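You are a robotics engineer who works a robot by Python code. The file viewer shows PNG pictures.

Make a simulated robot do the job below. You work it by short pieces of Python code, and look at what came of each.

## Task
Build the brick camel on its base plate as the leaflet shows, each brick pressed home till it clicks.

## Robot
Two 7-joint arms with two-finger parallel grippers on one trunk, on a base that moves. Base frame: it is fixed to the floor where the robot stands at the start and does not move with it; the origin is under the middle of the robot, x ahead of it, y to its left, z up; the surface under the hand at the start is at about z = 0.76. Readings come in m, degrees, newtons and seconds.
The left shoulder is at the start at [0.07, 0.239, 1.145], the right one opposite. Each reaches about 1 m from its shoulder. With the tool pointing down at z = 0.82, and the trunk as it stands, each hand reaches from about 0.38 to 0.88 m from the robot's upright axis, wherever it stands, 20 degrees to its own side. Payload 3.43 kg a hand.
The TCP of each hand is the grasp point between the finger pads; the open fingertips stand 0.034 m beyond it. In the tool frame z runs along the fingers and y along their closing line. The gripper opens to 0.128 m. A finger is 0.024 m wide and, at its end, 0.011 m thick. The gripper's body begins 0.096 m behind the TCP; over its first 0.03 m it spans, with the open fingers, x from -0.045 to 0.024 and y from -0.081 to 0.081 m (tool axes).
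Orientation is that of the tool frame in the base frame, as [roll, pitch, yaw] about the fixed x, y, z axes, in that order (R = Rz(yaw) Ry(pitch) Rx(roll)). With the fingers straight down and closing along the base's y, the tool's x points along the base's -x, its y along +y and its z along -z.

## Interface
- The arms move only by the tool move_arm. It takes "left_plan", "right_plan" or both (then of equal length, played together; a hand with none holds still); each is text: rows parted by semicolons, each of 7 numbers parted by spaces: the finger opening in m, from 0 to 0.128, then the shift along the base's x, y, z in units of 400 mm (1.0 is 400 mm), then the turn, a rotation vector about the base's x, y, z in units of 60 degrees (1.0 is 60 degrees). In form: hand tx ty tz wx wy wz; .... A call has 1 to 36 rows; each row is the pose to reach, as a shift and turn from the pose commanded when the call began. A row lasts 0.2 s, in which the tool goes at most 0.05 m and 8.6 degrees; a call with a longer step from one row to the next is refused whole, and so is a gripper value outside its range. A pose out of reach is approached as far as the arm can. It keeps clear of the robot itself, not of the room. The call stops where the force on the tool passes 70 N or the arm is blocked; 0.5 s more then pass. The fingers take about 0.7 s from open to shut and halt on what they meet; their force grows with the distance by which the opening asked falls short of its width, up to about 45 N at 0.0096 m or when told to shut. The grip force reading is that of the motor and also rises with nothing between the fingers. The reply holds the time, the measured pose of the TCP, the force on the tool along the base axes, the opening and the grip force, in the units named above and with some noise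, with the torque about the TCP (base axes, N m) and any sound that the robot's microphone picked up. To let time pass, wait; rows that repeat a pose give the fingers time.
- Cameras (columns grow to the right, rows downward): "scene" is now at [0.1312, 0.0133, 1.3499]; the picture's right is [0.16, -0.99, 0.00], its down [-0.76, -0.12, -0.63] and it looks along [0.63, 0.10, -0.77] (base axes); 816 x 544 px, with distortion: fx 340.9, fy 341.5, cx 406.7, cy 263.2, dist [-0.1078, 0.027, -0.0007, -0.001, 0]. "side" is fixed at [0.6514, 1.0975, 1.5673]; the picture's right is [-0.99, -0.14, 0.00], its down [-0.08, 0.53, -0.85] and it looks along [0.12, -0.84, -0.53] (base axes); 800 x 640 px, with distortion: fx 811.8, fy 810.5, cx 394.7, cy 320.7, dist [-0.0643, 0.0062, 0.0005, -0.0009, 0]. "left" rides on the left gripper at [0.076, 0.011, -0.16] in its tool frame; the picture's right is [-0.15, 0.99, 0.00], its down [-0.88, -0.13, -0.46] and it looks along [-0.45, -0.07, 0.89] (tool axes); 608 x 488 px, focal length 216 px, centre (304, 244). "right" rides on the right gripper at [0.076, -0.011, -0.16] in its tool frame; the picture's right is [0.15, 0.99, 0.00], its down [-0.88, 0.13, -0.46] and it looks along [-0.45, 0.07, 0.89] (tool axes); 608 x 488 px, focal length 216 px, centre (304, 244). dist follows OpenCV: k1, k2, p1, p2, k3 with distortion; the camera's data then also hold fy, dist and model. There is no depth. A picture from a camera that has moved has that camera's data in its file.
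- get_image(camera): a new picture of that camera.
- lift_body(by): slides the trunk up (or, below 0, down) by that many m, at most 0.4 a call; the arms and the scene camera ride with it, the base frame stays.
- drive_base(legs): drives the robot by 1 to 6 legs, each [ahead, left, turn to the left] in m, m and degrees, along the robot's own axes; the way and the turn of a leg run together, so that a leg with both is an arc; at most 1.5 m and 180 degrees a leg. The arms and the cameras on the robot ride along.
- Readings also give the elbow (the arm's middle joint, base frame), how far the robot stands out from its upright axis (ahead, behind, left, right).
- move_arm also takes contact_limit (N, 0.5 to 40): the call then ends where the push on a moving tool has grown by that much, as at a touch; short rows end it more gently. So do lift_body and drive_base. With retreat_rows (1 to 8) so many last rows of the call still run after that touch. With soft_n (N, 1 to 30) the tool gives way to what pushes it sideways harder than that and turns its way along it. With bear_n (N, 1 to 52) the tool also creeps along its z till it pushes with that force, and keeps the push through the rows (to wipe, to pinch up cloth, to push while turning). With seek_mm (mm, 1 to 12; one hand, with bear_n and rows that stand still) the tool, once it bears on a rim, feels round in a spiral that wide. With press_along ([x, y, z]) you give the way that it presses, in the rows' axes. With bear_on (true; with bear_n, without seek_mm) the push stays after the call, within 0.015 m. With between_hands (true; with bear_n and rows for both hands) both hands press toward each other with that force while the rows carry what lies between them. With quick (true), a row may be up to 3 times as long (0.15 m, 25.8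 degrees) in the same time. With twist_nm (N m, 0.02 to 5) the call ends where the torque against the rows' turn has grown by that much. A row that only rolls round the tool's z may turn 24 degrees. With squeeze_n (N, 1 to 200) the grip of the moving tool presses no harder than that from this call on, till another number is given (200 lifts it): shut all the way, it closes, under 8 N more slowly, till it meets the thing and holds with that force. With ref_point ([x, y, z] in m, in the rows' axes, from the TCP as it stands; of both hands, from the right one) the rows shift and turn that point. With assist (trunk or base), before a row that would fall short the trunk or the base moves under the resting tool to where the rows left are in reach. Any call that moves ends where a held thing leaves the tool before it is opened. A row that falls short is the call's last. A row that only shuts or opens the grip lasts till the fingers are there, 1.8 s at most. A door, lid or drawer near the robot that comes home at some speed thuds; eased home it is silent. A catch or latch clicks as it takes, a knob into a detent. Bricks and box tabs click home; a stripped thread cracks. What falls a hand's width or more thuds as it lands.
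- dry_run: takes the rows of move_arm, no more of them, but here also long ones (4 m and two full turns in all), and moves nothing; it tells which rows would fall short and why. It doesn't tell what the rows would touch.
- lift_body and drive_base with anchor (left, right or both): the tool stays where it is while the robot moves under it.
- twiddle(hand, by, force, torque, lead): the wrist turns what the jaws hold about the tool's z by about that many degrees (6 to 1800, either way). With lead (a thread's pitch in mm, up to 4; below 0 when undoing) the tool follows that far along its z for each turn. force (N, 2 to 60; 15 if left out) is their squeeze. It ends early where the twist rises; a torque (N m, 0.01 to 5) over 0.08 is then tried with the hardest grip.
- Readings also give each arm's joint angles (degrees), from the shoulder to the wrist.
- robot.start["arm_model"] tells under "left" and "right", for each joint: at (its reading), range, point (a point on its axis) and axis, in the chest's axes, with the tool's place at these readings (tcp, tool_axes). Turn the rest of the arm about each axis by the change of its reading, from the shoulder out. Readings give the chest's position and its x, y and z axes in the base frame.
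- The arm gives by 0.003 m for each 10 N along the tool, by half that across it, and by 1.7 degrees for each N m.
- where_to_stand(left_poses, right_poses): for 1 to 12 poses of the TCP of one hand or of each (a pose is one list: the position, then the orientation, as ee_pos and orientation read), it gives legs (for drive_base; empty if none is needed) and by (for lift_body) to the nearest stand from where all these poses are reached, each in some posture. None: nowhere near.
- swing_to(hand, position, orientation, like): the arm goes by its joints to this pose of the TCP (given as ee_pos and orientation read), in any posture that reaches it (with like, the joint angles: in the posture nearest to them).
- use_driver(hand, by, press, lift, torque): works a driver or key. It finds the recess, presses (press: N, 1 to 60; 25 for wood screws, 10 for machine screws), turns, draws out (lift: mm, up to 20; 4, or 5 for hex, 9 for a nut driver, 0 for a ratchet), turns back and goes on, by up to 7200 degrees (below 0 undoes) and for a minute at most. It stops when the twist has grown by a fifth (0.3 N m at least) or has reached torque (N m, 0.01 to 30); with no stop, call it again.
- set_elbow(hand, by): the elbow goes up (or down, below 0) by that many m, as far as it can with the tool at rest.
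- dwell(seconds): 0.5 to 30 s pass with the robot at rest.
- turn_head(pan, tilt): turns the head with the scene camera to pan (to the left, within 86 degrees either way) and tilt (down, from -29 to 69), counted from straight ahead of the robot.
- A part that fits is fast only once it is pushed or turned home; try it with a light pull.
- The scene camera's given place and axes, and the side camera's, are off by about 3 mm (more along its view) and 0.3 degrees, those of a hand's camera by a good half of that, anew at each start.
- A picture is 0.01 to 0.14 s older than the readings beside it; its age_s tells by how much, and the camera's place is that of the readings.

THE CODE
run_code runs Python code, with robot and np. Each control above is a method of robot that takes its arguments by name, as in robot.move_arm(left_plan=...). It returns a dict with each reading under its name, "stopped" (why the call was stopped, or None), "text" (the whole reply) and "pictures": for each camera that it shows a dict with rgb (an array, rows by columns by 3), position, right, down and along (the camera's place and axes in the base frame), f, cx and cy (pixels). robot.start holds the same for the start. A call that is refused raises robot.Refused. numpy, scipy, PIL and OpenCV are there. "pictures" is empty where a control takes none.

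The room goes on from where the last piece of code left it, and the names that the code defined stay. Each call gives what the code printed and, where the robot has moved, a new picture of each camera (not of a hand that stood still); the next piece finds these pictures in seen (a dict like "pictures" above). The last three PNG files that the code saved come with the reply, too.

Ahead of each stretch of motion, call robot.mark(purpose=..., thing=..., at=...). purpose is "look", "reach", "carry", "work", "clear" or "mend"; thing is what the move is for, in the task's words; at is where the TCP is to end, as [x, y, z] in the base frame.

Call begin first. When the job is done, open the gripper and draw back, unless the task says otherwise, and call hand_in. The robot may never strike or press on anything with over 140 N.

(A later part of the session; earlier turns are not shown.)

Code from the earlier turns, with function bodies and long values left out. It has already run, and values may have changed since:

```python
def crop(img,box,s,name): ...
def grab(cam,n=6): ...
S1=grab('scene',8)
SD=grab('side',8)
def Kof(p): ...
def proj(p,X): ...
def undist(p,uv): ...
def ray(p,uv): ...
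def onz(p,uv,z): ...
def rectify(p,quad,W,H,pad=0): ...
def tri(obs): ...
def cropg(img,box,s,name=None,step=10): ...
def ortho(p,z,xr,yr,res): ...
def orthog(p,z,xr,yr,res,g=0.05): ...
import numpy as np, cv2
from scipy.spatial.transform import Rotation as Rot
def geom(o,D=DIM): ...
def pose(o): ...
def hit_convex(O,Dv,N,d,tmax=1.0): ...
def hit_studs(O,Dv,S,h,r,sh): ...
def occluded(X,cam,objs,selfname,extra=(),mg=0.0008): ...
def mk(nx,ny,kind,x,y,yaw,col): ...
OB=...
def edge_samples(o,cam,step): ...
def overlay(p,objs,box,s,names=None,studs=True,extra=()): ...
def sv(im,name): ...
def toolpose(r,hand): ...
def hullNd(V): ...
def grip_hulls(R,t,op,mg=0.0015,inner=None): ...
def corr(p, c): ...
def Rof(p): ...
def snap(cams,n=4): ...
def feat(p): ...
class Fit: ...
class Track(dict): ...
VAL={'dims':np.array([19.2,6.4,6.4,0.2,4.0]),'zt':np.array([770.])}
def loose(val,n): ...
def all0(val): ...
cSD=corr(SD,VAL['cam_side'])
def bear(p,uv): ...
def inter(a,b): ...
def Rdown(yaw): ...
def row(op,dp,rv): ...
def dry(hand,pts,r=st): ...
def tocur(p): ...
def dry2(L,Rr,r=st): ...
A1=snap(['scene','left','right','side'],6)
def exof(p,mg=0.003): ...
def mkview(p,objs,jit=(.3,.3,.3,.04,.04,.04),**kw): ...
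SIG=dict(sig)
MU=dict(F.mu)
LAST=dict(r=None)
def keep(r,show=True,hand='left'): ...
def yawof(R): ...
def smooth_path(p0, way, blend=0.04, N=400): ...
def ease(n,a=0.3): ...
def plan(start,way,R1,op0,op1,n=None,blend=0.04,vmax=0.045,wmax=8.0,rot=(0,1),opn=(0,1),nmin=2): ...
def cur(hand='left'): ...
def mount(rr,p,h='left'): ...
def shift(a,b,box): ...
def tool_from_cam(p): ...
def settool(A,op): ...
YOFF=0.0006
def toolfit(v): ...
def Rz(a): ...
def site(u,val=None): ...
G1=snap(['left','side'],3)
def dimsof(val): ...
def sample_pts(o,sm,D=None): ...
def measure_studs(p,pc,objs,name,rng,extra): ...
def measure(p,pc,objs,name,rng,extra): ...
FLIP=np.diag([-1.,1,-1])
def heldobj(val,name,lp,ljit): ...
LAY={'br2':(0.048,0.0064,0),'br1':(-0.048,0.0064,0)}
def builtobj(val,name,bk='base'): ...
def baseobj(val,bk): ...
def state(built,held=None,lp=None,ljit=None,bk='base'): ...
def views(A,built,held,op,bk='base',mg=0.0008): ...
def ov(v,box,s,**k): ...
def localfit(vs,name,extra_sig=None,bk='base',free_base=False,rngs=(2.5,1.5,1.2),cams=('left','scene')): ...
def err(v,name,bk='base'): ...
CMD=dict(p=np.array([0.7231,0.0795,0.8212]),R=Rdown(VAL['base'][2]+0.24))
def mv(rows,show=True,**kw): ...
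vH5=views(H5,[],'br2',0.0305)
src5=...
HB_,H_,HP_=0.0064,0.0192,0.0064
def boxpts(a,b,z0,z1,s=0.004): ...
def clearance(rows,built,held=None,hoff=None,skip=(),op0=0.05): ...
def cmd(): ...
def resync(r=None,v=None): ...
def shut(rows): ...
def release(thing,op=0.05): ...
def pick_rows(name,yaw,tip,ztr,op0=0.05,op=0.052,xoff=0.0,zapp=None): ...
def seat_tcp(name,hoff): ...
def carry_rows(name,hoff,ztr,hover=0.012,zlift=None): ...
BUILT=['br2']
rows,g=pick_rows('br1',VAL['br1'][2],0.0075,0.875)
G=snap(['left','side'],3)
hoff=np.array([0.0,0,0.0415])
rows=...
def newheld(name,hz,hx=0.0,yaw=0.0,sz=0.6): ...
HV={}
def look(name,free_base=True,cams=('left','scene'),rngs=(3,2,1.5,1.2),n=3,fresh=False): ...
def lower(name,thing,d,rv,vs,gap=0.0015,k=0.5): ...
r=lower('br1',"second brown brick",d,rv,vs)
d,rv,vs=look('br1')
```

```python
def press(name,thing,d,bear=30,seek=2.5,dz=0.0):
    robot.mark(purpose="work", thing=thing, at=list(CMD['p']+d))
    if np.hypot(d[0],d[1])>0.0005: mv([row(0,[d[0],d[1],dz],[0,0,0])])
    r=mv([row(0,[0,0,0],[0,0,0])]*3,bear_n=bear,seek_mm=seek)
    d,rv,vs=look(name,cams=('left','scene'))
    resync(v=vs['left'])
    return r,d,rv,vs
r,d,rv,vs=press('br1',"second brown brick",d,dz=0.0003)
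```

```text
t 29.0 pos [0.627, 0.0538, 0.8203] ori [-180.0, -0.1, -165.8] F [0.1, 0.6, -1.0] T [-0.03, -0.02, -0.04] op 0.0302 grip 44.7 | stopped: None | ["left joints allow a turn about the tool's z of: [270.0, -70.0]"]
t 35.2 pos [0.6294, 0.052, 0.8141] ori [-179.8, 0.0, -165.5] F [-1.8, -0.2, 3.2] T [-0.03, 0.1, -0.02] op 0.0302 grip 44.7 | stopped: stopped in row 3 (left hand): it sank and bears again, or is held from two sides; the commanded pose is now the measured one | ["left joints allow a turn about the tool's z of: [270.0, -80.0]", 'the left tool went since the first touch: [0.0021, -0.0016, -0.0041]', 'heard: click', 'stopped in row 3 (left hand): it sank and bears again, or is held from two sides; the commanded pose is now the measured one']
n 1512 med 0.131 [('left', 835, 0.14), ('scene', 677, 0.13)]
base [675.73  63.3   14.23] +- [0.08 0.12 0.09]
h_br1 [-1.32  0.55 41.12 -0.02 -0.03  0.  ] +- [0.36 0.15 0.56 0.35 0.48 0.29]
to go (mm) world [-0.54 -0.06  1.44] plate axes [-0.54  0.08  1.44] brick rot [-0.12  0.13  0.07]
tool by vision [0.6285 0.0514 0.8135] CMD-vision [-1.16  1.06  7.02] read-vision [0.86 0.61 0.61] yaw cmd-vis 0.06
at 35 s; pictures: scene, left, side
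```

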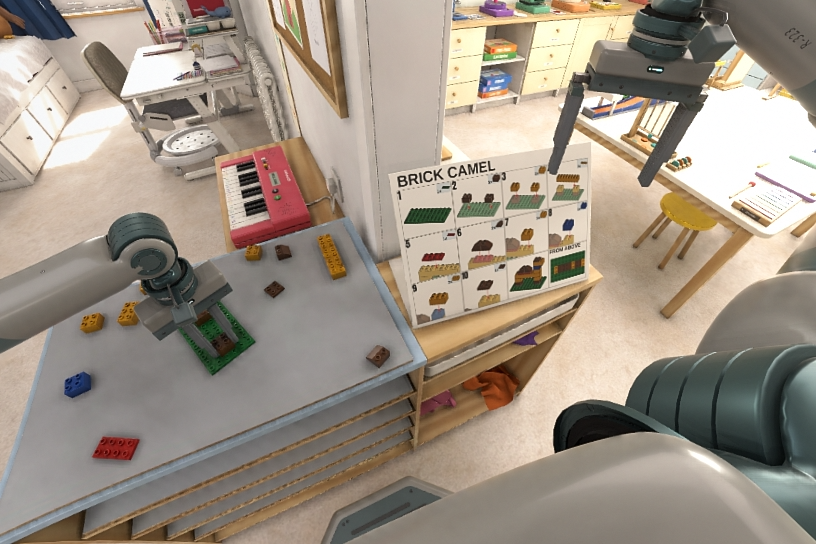

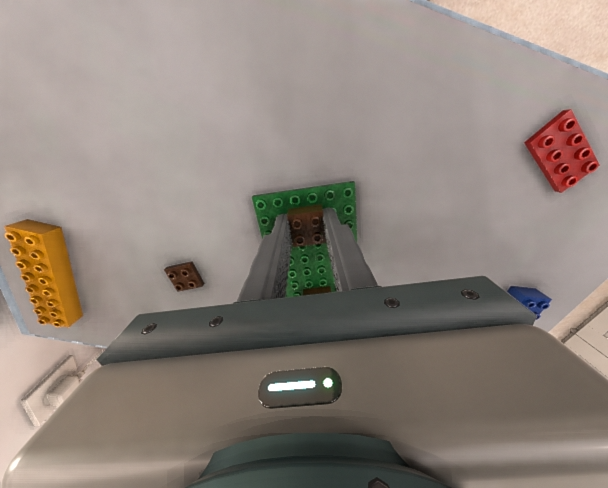

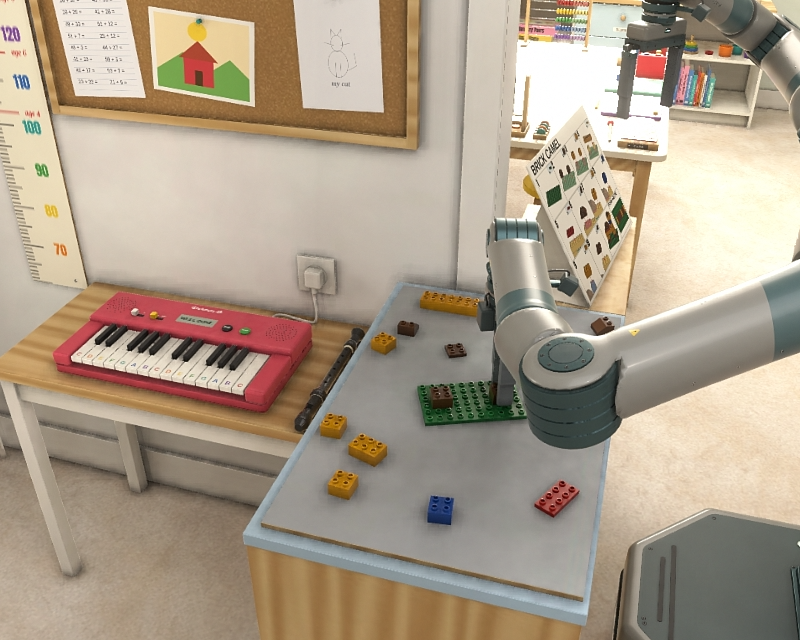

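```python
def graspfit(G,name,op,built,bk='base'):
    A={'left':G['left']}; vs=views(A,built,None,op,bk); v=vs['left']
    keepv=VAL[name].copy()
    Rt,tt=tool_from_cam(G['left']); loc=(loose(VAL,name)['p']-tt)@Rt
    VAL[name][:2]-= (Rt[:2,1]*(loc[1]-YOFF))*1e3
    F=Fit(VAL,{v['jit']:SIG[v['jit']],name:[3,3,2]},[v],{v['jit']:np.zeros(6)}).run((3,2,1.5,1.2))
    Rt,tt=tool_from_cam(corr(v['p'],VAL[v['jit']])); o=loose(VAL,name); R,p=pose(o)
    h=(p-tt)@Rt*1e3; e=Rot.from_matrix((Rt@FLIP).T@R).as_euler('zyx',degrees=True)
    print('in hand',h.round(2),e.round(2),'tool',tt.round(4),'jit sd',F.sd[v['jit']].round(2),{n:len(m['w']) for n,m in v['M'].items()})
    VAL[name]=keepv
    return h,e,v
VAL['baseA']=np.array([674.5,65.6,14.2])
h,e,v=graspfit(G,'br1',0.0302,['br2'],'baseA')
VAL['base0']=np.array([674.52,65.6,14.39])
h2,e2,v2=graspfit(G1,'br2',0.0305,[],'base0')
sv(G['left']['rgb'],'a.png')
```

```text
n 274 med 0.109 [('left', 274, 0.11)]
in hand [-0.95  0.55 40.13] [-0.16 -0.22 -0.06] tool [ 0.5034 -0.0594  0.8075] jit sd [0.29 0.39 0.26 0.08 0.08 0.06] {'br1': 108, 'body': 30, 'slB': 136}
n 953 med 0.159 [('left', 953, 0.16)]
in hand [ 1.19  0.45 41.8 ] [-0.92  0.02 -0.46] tool [0.8455 0.0958 0.8092] jit sd [0.13 0.17 0.09 0.05 0.03 0.02] {'base': 467, 'br2': 109, 'oB': 41, 'oC': 169, 'head': 92, 'blue': 75}
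at 35 s; pictures: a.png
```

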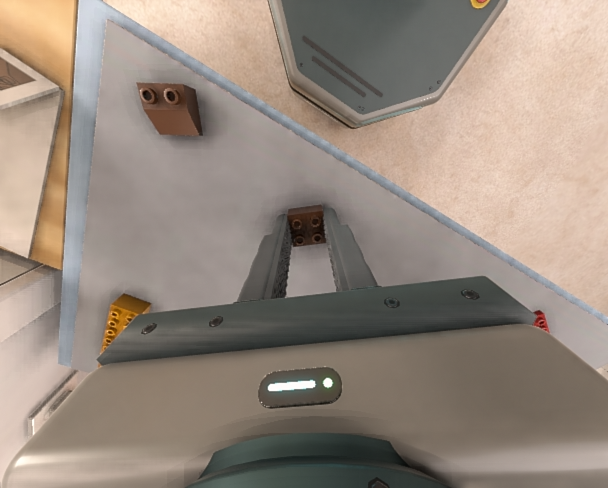

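```python
def basecheck():
    pass
def fetch(name,thing,yaw,tip,ztr_pick,ztr_carry,xoff=0.0,hyaw=0.0,op=0.052,zapp=None,zlift=None,op0=0.05):
    rows,g=pick_rows(name,yaw,tip,ztr_pick,op0=op0,op=op,xoff=xoff,zapp=zapp)
    print(len(rows),clearance(rows,BUILT)); dr=robot.dry_run(left_plan=';'.join(rows))['text']; print(dr)
    assert dr.startswith('every')
    robot.mark(purpose="reach", thing=thing, at=list(g))
    r=mv(shut(rows)); print('aim',g.round(4))
    assert 0.027<r['left_opening']<0.034 and not r['stopped']
    return bring(name,thing,ztr_carry,hyaw,zlift)
def bring(name,thing,ztr_carry,hyaw=0.0,zlift=None):
    global G
    G=snap(['left','side'],3)
    h,e,v=graspfit(G,name,LAST['r']['left_opening'],BUILT)
    newheld(name,h[2]-0.45,h[0]+0.17,hyaw,sz=0.15)
    hoff=np.array([h[0]+0.17,0,h[2]-0.45])*1e-3
    rows,hh=carry_rows(name,hoff,ztr_carry,zlift=zlift); print(len(rows),clearance(rows,BUILT,name,hoff))
    dr=robot.dry_run(left_plan=';'.join(rows))['text']; assert dr.startswith('every'),dr
    robot.mark(purpose="carry", thing=thing, at=list(hh))
    r=mv(rows); assert not r['stopped']
    return look(name)
BUILT=['br2','br1']
release("second brown brick")
d,rv,vs=fetch('oB',"orange leg brick",VAL['oB'][2],0.005,0.88,0.87)
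sv(ov(vs['left'],(245,160,375,300),9),'a.png')
```

```text
t 35.9 pos [0.6291, 0.0523, 0.813] ori [-179.6, 0.1, -165.6] F [0.3, 0.5, 0.0] T [0.04, 0.0, 0.03] op 0.0503 grip 0.1 | stopped: None | ["left joints allow a turn about the tool's z of: [270.0, -80.0]"]
13 base:4 br1:9 br1:18 br1:40 br2:48 br2:47 br2:47 head:54 oB:51 oB:35 oB:12 oB:10 oB:10
every row is in reach
t 40.1 pos [0.88, 0.1606, 0.8047] ori [179.9, 0.5, 170.9] F [-0.4, 0.6, -0.4] T [0.01, 0.01, -0.01] op 0.0307 grip 44.9 | stopped: None | ["left joints allow a turn about the tool's z of: [190.0, -150.0]"]
aim [0.8777 0.1599 0.8064]
n 988 med 0.236 [('left', 988, 0.24)]
in hand [ 1.21  0.64 37.38] [-0.08  0.27 -0.04] tool [0.8785 0.1594 0.8048] jit sd [0.15 0.14 0.13 0.05 0.03 0.02] {'base': 299, 'br2': 129, 'oA': 146, 'oB': 113, 'oC': 91, 'head': 193, 'slA': 17}
9 head:29 head:29 head:32 head:44 head:51 br2:38 br2:34 br2:17 br2:8
t 42.5 pos [0.7235, 0.074, 0.8424] ori [179.8, 0.1, -166.0] F [-0.9, -0.1, -0.3] T [0.0, -0.01, 0.0] op 0.0307 grip 45.1 | stopped: None | ["left joints allow a turn about the tool's z of: [250.0, -90.0]"]
n 2366 med 0.152 [('left', 1548, 0.16), ('scene', 818, 0.13)]
base [675.89  63.81  14.14] +- [0.05 0.08 0.04]
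h_oB [ 1.63  0.6  36.87 -0.03  0.36 -0.01] +- [0.12 0.13 0.14 0.3  0.39 0.28]
to go (mm) world [  1.07   1.68 -11.36] plate axes [  1.45   1.37 -11.36] brick rot [ 0.14  0.21 -0.31]
tool by vision [0.7229 0.0741 0.8412] CMD-vision [0.71 1.31 0.69] read-vision [ 0.62 -0.13  1.16] yaw cmd-vis 0.37
at 42 s; pictures: scene, left, side, a.png
```

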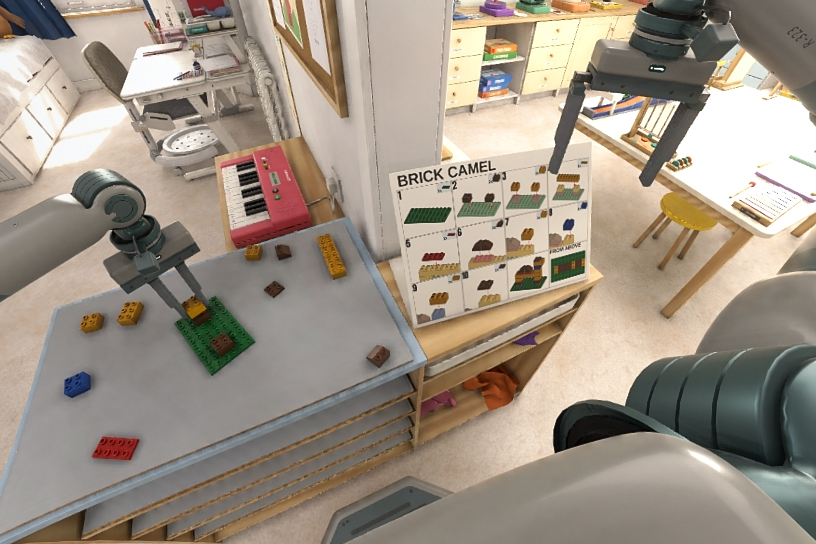

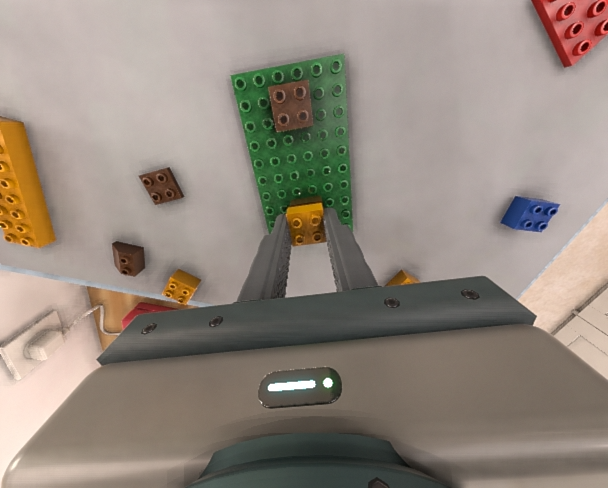

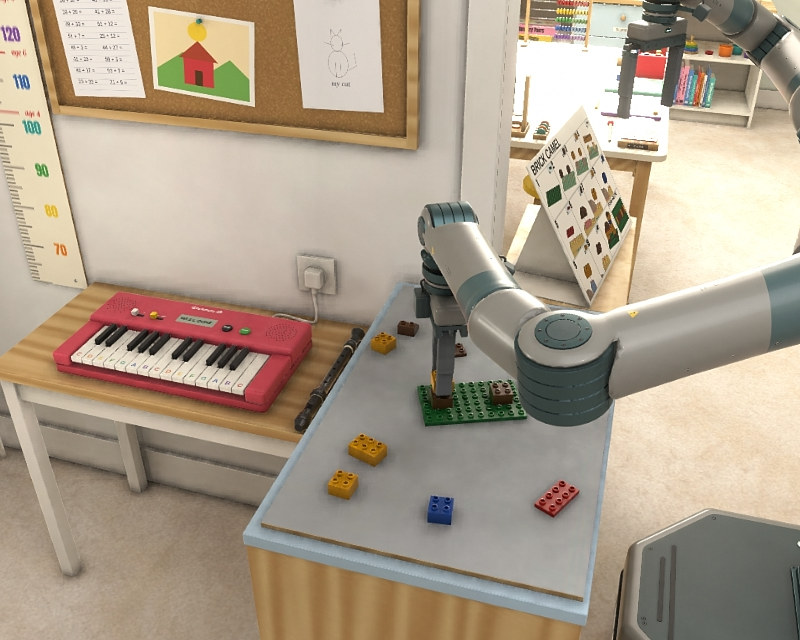

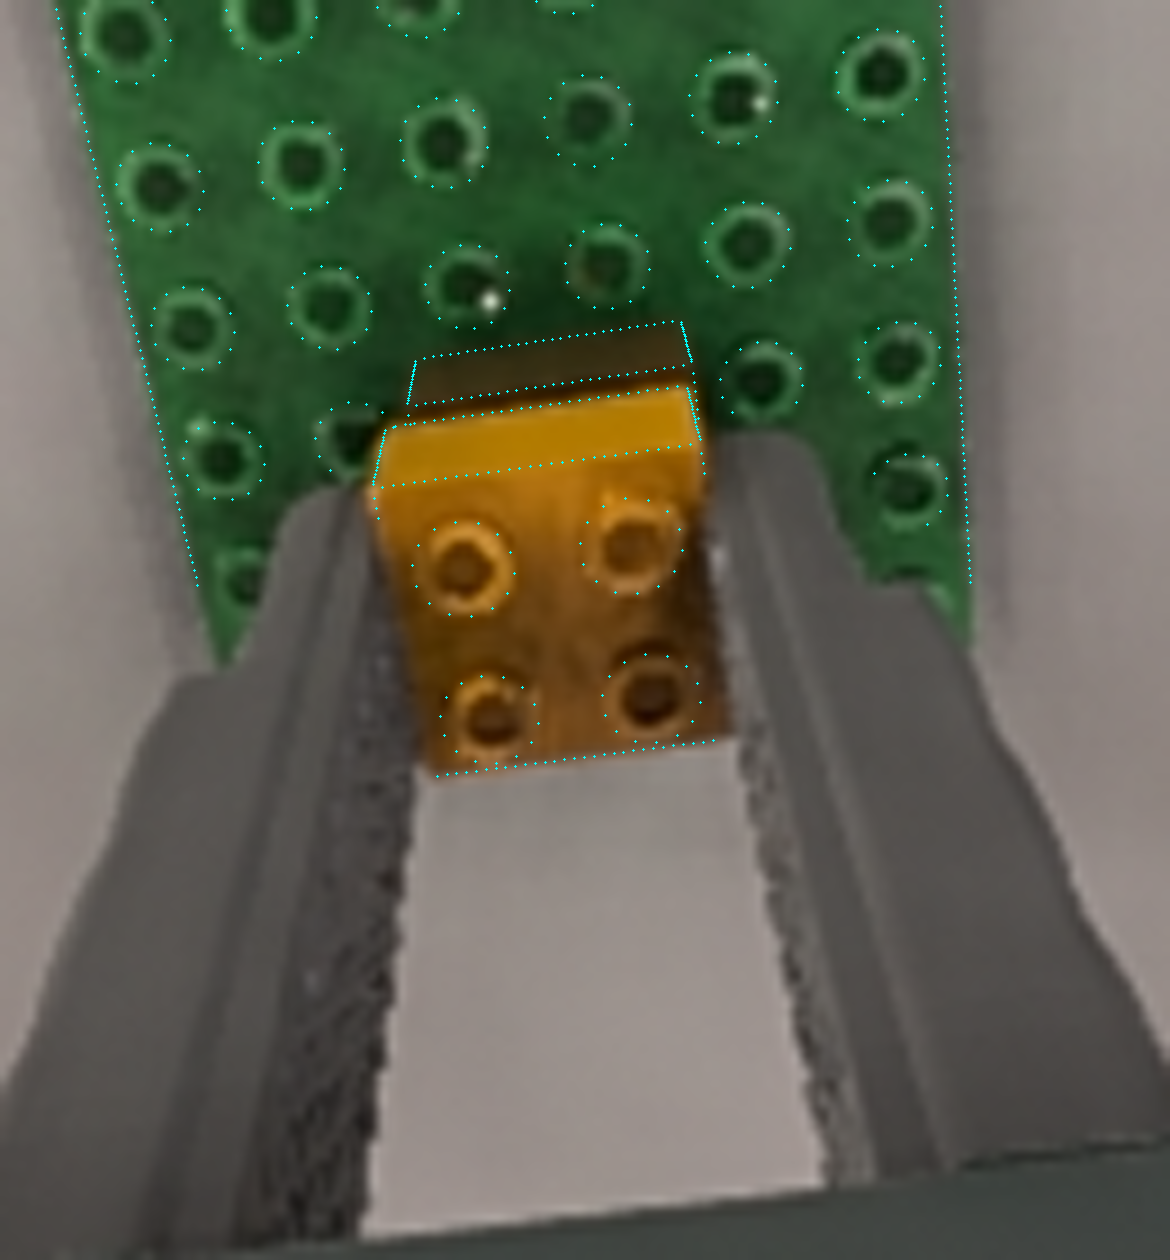

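```python
r=lower('oB',"orange leg brick",d,rv,vs,gap=0.002,k=0.7)
d,rv,vs=look('oB')
if np.hypot(*d[:2])<0.002:
    r,d,rv,vs=press('oB',"orange leg brick",d,seek=2,dz=-0.0005)
```

```text
t 43.3 pos [0.7264, 0.0749, 0.8353] ori [179.7, 0.2, -165.5] F [0.5, 0.3, 0.7] T [0.05, 0.03, -0.01] op 0.0307 grip 45.0 | stopped: None | ["left joints allow a turn about the tool's z of: [250.0, -90.0]"]
n 2354 med 0.154 [('left', 1523, 0.16), ('scene', 831, 0.13)]
base [675.86  63.83  14.13] +- [0.05 0.08 0.04]
h_oB [ 1.62  0.56 36.86 -0.06  0.37  0.  ] +- [0.12 0.13 0.14 0.31 0.39 0.28]
to go (mm) world [-1.57  0.29 -4.37] plate axes [-1.46  0.66 -4.37] brick rot [0.25 0.3  0.16]
tool by vision [0.7255 0.0755 0.8342] CMD-vision [-1.38  0.66  2.24] read-vision [ 0.86 -0.64  1.05] yaw cmd-vis 0.19
t 43.9 pos [0.724, 0.0759, 0.8354] ori [179.7, 0.2, -165.5] F [0.1, -0.1, 0.1] T [0.02, 0.01, 0.04] op 0.0307 grip 44.8 | stopped: None | ["left joints allow a turn about the tool's z of: [250.0, -90.0]"]
t 58.5 pos [0.7268, 0.0762, 0.8303] ori [179.8, 0.2, -165.7] F [-1.8, 0.5, 3.7] T [-0.08, -0.02, -0.03] op 0.0307 grip 45.3 | stopped: stopped in row 3 (left hand): it sank and bears again, or is held from two sides; the commanded pose is now the measured one | ["left joints allow a turn about the tool's z of: [250.0, -90.0]", 'the left tool went since the first touch: [0.0028, 0.0005, -0.003]', 'heard: click', 'stopped in row 3 (left hand): it sank and bears again, or is held from two sides; the commanded pose is now the measured one']
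n 2325 med 0.145 [('left', 1492, 0.16), ('scene', 833, 0.12)]
base [678.27  63.99  14.32] +- [0.05 0.08 0.04]
h_oB [ 1.59  0.57 36.88 -0.03  0.25  0.03] +- [0.12 0.11 0.14 0.28 0.39 0.28]
to go (mm) world [ 0.14  0.06 -0.12] plate axes [ 0.15  0.02 -0.12] brick rot [ 0.16  0.27 -0.18]
tool by vision [0.7262 0.0762 0.83  ] CMD-vision [-3.61  0.34  5.99] read-vision [0.61 0.05 0.3 ] yaw cmd-vis 0.37
at 59 s; pictures: scene, left, side
```

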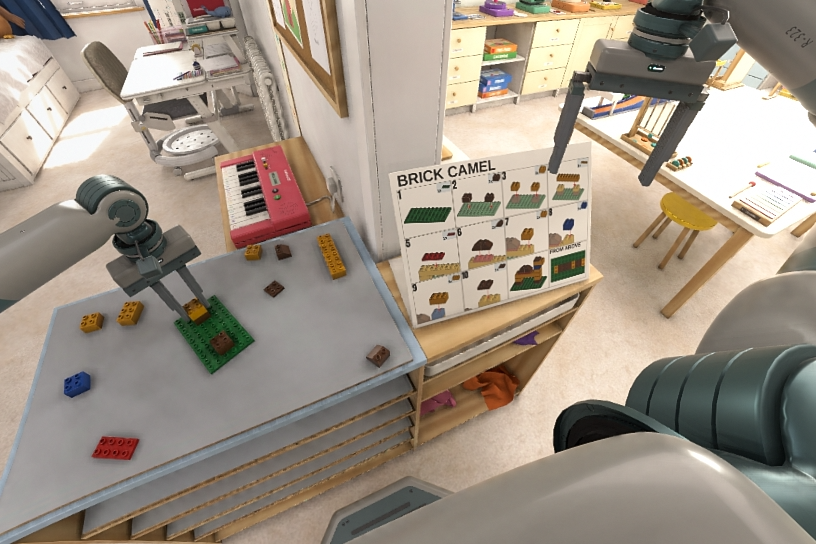

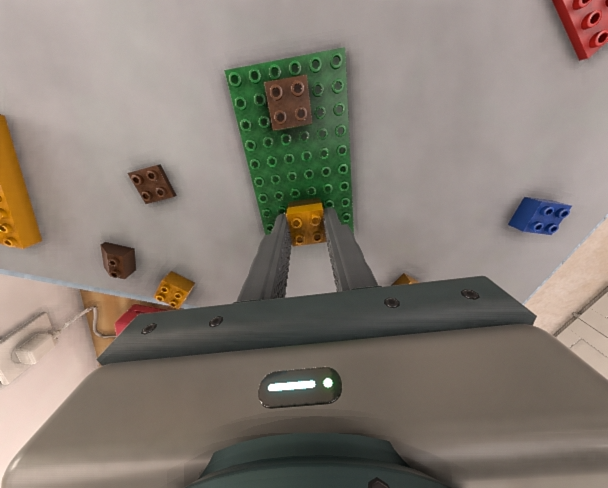

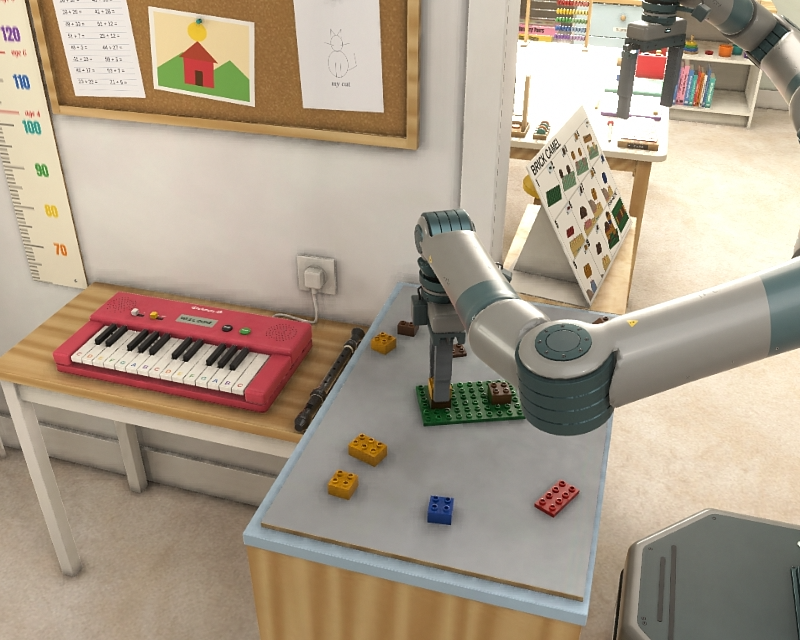

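```python
def graspfit(G,name,op,built,bk='base'):
    A={'left':G['left']}; vs=views(A,built,None,op,bk); v=vs['left']
    keepv=VAL[name].copy(); keepb=VAL[bk].copy()
    Rt,tt=tool_from_cam(G['left']); loc=(loose(VAL,name)['p']-tt)@Rt
    VAL[name][:2]-= (Rt[:2,1]*(loc[1]-YOFF))*1e3
    F=Fit(VAL,{v['jit']:SIG[v['jit']],name:[3,3,2],bk:[1,1,.3]},[v],{v['jit']:np.zeros(6)}).run((3,2,1.5,1.2))
    Rt,tt=tool_from_cam(corr(v['p'],VAL[v['jit']])); o=loose(VAL,name); R,p=pose(o)
    h=(p-tt)@Rt*1e3; e=Rot.from_matrix((Rt@FLIP).T@R).as_euler('zyx',degrees=True)
    print('in hand',h.round(2),e.round(2),'tool',tt.round(4),'jit sd',F.sd[v['jit']].round(2),{n:len(m['w']) for n,m in v['M'].items()})
    VAL[name]=keepv; VAL[bk]=keepb
    return h,e,v
def lower(name,thing,d,rv,vs,gap=0.003,k=0.7):
    lag=CMD['p']-toolfit(vs['left'])[1]
    dd=d+[0,0,0.0044+gap]-k*lag
    robot.mark(purpose="carry", thing=thing, at=list(CMD['p']+dd))
    w=np.array([0,0,rv[2]])
    return mv([row(0,dd*[a,a,b],w*a) for a,b in((.6,.4),(.9,.7),(1,.88),(1,.96),(1,1))])
def push(name,thing,d,rv=None,lim=30,over=None):
    over=over or lim*0.00034+0.003
    robot.mark(purpose="work", thing=thing, at=list(CMD['p']+d))
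    w=np.array([0,0,0 if rv is None else rv[2]]); gap=-d[2]-0.0044
    zs=[-gap*0.25,-gap*0.6,-gap]+list(np.arange(-gap-0.0012,d[2]-over,-0.0016))
    r=mv([row(0,[d[0],d[1],z],w) for z in zs],contact_limit=lim)
    d,rv,vs=look(name)
    if r['stopped']: resync(v=vs['left'])
    return r,d,rv,vs
BUILT=['br2','br1','oB']
release("orange leg brick")
d,rv,vs=fetch('oC',"second orange leg brick",VAL['oC'][2],0.006,0.895,0.885,zlift=0.875)
r=lower('oC',"second orange leg brick",d,rv,vs)
d,rv,vs=look('oC')
sv(ov(vs['left'],(245,160,375,300),9),'a.png')
```

```text
t 59.4 pos [0.7252, 0.0761, 0.8305] ori [179.7, 0.1, -165.7] F [-0.7, 0.0, -1.1] T [0.01, 0.02, -0.01] op 0.0497 grip 0.1 | stopped: None | ["left joints allow a turn about the tool's z of: [250.0, -90.0]"]
13 oB:9 oB:9 oB:10 oB:27 oB:40 oB:39 oB:49 oC:56 oC:48 oC:25 oC:10 oC:10 oC:10
every row is in reach
t 63.3 pos [0.835, -0.0747, 0.8077] ori [-179.9, -0.4, 150.9] F [0.7, 0.0, -0.4] T [0.04, -0.03, 0.01] op 0.0309 grip 45.3 | stopped: None | ["left joints allow a turn about the tool's z of: [190.0, -150.0]"]
aim [ 0.8372 -0.0746  0.8074]
n 870 med 0.148 [('left', 870, 0.15)]
in hand [-1.14  0.61 38.85] [-0.35 -0.43  0.06] tool [ 0.835  -0.0763  0.8063] jit sd [0.18 0.29 0.19 0.07 0.05 0.04] {'base': 99, 'oC': 113, 'body': 366, 'slA': 143, 'cap': 149}
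12 slA:20 slA:23 slA:28 slA:47 slA:64 oB:57 oB:40 oB:36 oB:42 br1:33 br1:16 br1:8
t 66.1 pos [0.6278, 0.0525, 0.8449] ori [-180.0, -0.2, -165.7] F [-1.1, 0.6, -0.3] T [0.01, -0.01, -0.01] op 0.0309 grip 45.0 | stopped: None | ["left joints allow a turn about the tool's z of: [270.0, -80.0]"]
n 1558 med 0.143 [('left', 840, 0.15), ('scene', 718, 0.13)]
base [677.82  63.87  14.28] +- [0.08 0.1  0.08]
h_oC [-0.61  0.51 38.37 -0.1   0.26  0.02] +- [0.12 0.14 0.15 0.31 0.39 0.28]
to go (mm) world [  1.78  -0.18 -12.52] plate axes [  1.68  -0.61 -12.52] brick rot [-0.04  0.49 -0.15]
tool by vision [0.629  0.0522 0.8439] CMD-vision [ 1.78 -0.34 -0.49] read-vision [-1.25  0.28  1.  ] yaw cmd-vis 0.09
t 67.2 pos [0.6308, 0.0507, 0.8395] ori [-180.0, -0.2, -165.7] F [0.0, -0.2, -0.1] T [-0.03, -0.01, -0.02] op 0.0309 grip 45.2 | stopped: None | ["left joints allow a turn about the tool's z of: [270.0, -80.0]"]
n 1682 med 0.149 [('left', 980, 0.17), ('scene', 702, 0.13)]
base [677.83  63.9   14.32] +- [0.08 0.11 0.08]
h_oC [-0.63  0.62 38.35 -0.07  0.26  0.03] +- [0.12 0.11 0.15 0.28 0.39 0.28]
to go (mm) world [ 0.58  0.01 -7.21] plate axes [ 0.56 -0.14 -7.21] brick rot [-0.03  0.42 -0.16]
tool by vision [0.6302 0.0519 0.8386] CMD-vision [1.13 0.03 0.06] read-vision [ 0.57 -1.21  0.92] yaw cmd-vis 0.24
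at 67 s; pictures: scene, left, side, a.png
```

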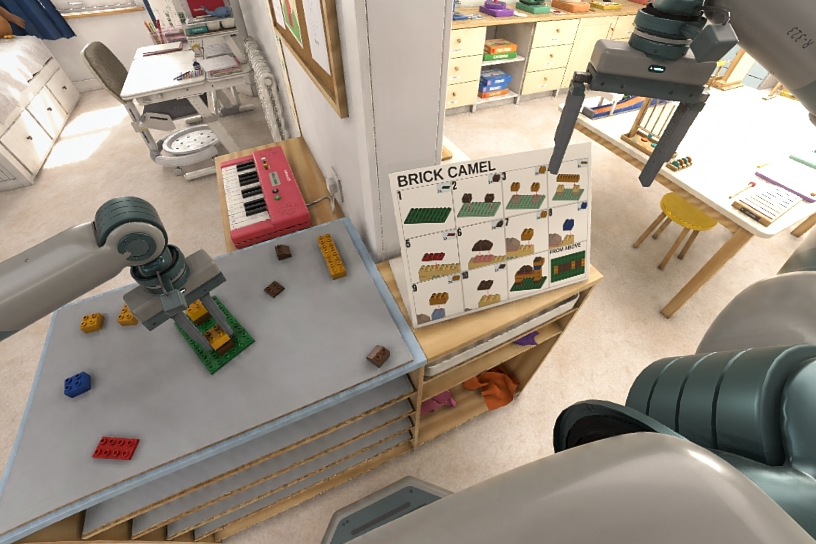

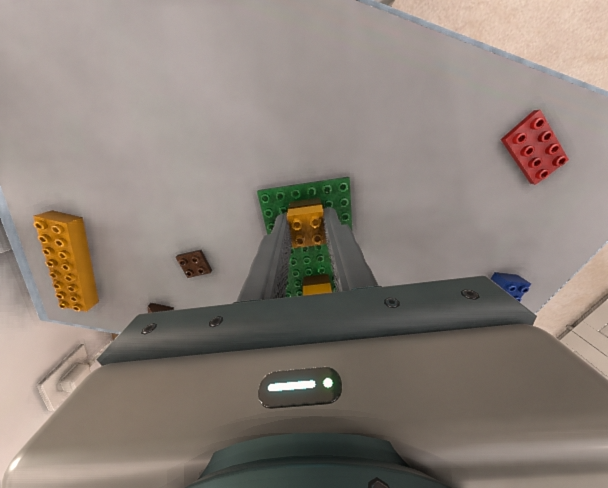

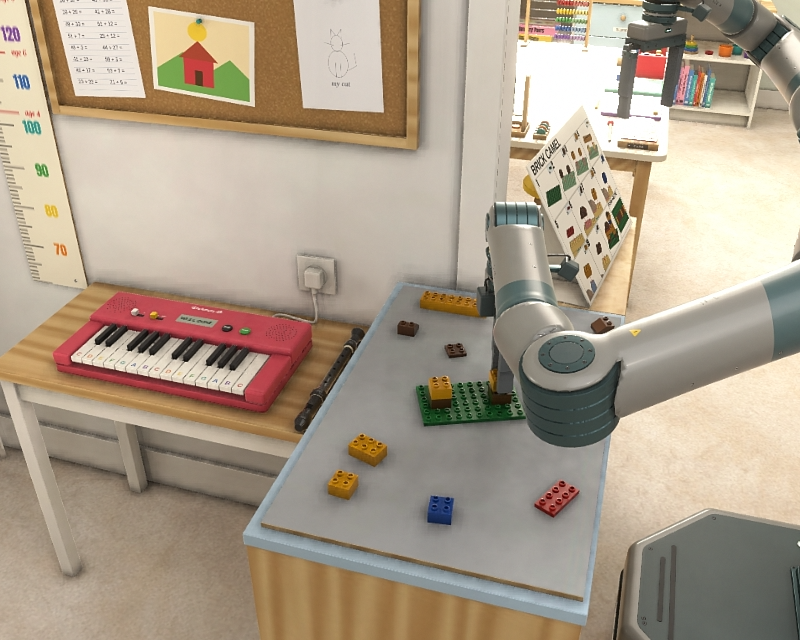

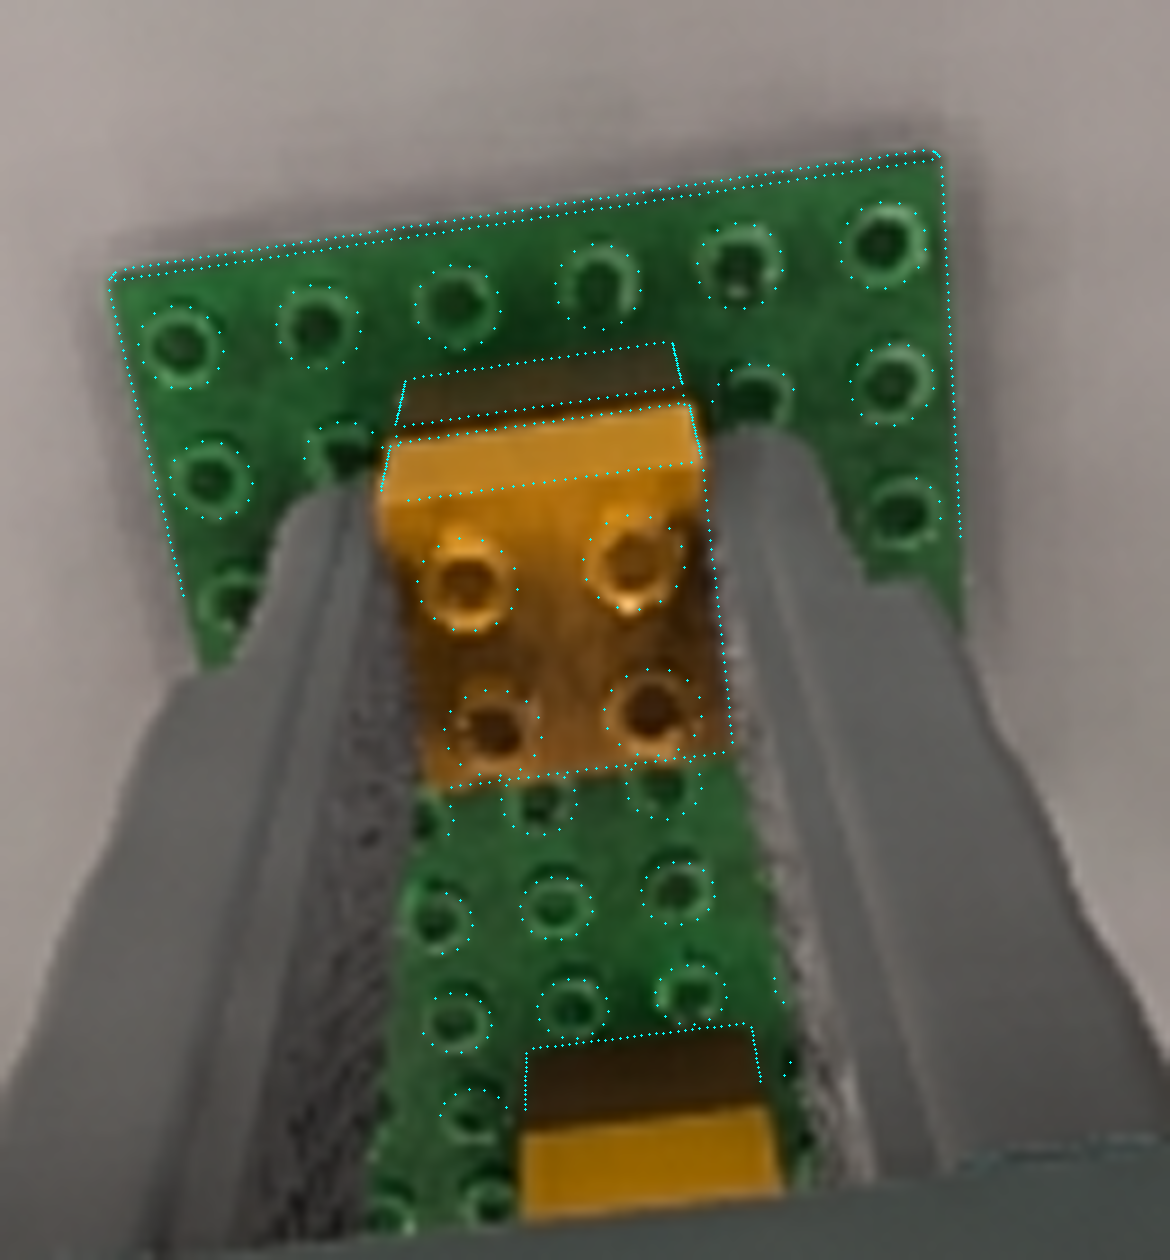

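```python
d2=d.copy(); d2[0]=0.00025
r,d,rv,vs=push('oC',"second orange leg brick",d2,rv)
```

```text
t 70.2 pos [0.6319, 0.0519, 0.8314] ori [180.0, -0.2, -165.3] F [-4.5, 3.0, 29.0] T [0.0, 0.26, -0.06] op 0.0309 grip 44.9 | stopped: None | ["left joints allow a turn about the tool's z of: [270.0, -80.0]", 'heard: click']
n 1654 med 0.138 [('left', 944, 0.15), ('scene', 710, 0.12)]
base [677.92  63.89  14.29] +- [0.08 0.1  0.08]
h_oC [-0.7   0.5  38.37  0.01  0.19 -0.02] +- [0.13 0.16 0.15 0.32 0.39 0.28]
to go (mm) world [0.04 0.14 0.2 ] plate axes [0.07 0.13 0.2 ] brick rot [-0.09  0.37  0.38]
tool by vision [0.6308 0.0519 0.8312] CMD-vision [  0.85   0.06 -12.56] read-vision [1.13 0.01 0.22] yaw cmd-vis -0.04
at 70 s; pictures: scene, left, side
```

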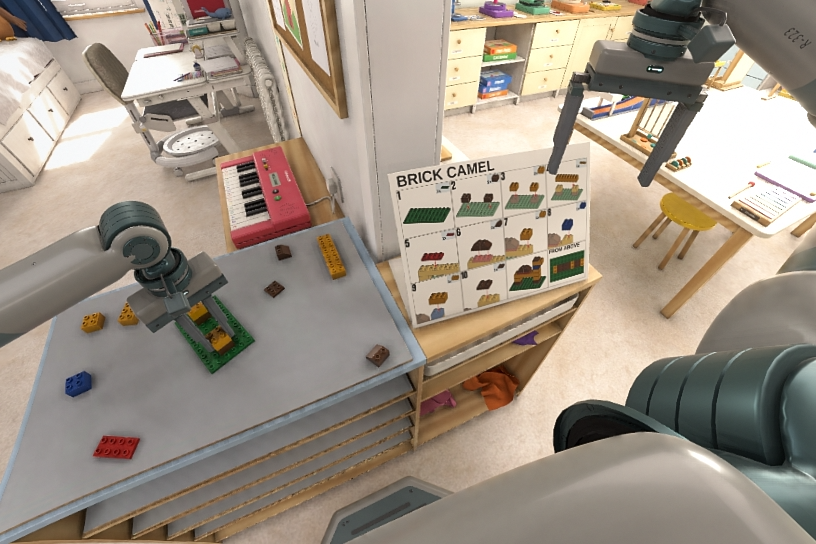

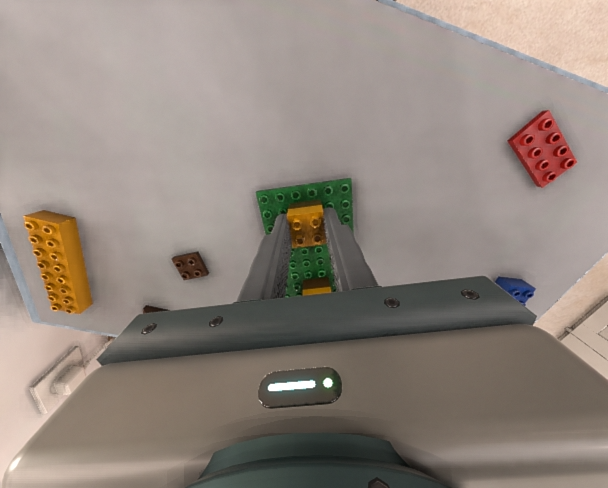

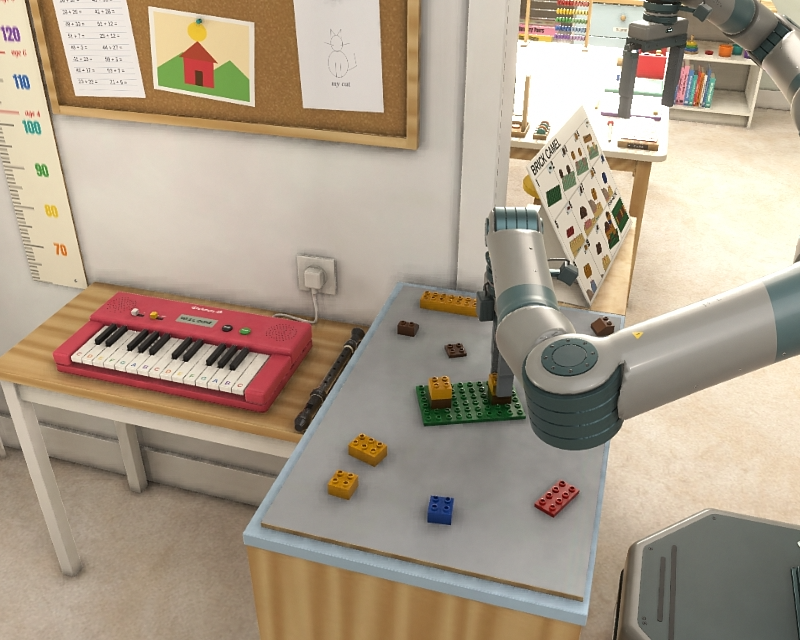

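```python
cA1=corr(A1['scene'],VAL['cam_scene']); cR1=corr(A1['right'],VAL['cam_right'])
cropg(A1['scene']['rgb'],(320,190,440,300),9,'a.png')
print(onz(cA1,[(372,262),(386,259),(392,258)],0.762).round(3))
print(onz(cA1,[(347,217),(427,360)],0.764).round(3))
```

```text
[[ 0.666 -0.296  0.762]
 [ 0.655 -0.328  0.762]
 [ 0.65  -0.341  0.762]]
[[ 0.838 -0.321  0.764]
 [ 0.397 -0.256  0.764]]
at 70 s; pictures: a.png
```

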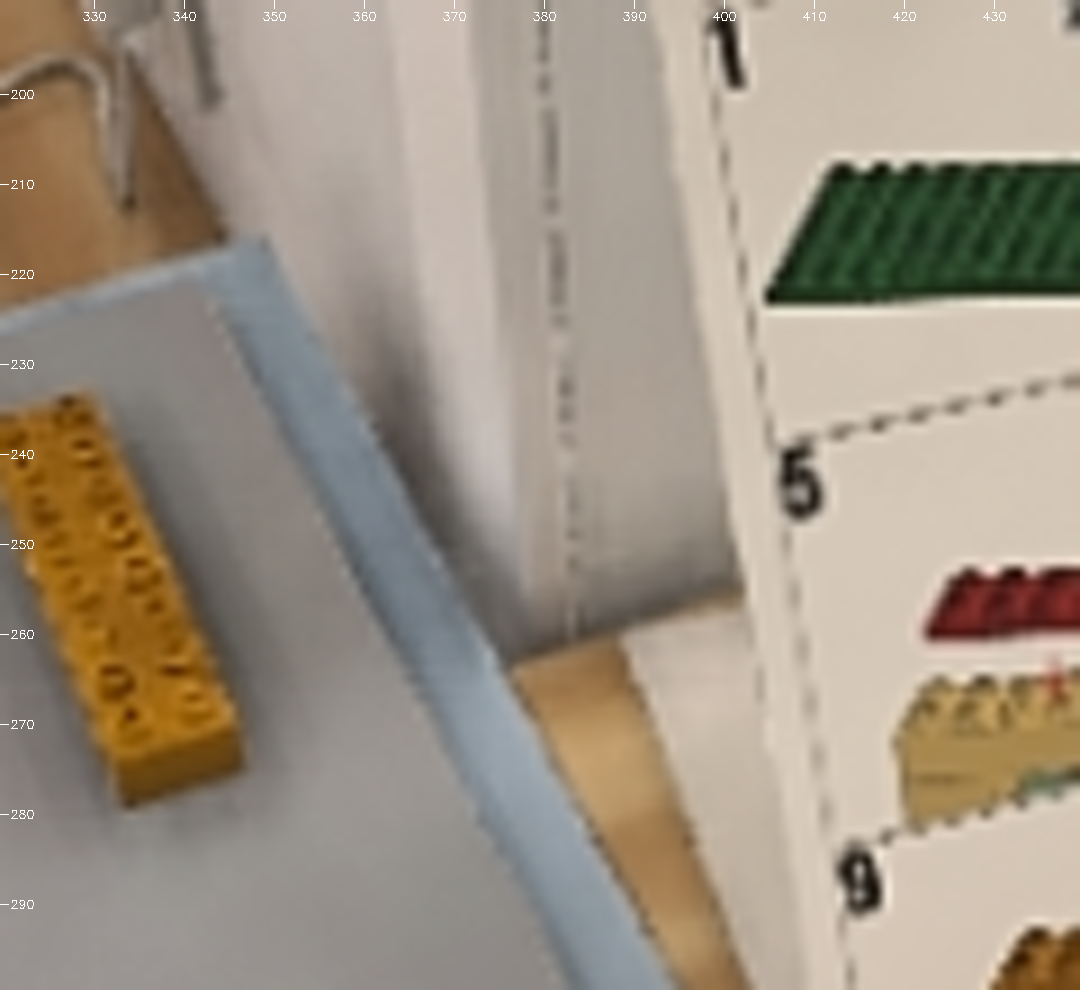

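```python
a=cropg(A1['scene']['rgb'],(330,40,450,200),6); b=cropg(S1['rgb'],(380,40,500,200),6); c=cropg(SD['rgb'],(430,130,550,290),6)
sv(np.concatenate([a,b,c],1),'a.png')
sv(cropg(A1['right']['rgb'],(190,170,310,300),7),'b.png')
for nm,uvA,uvS in [('corner',(373,195),(500,200)),('corner',(373,195),(503,200)),('left edge',(364,195),(461,200))]:
    print(nm,inter(bear(cA1,uvA),bear(cSD,uvS)))
```

```text
corner [ 0.65251422 -0.30700345]
corner [ 0.64701493 -0.30414738]
left edge [ 0.72544266 -0.32331581]
at 70 s; pictures: b.png
```

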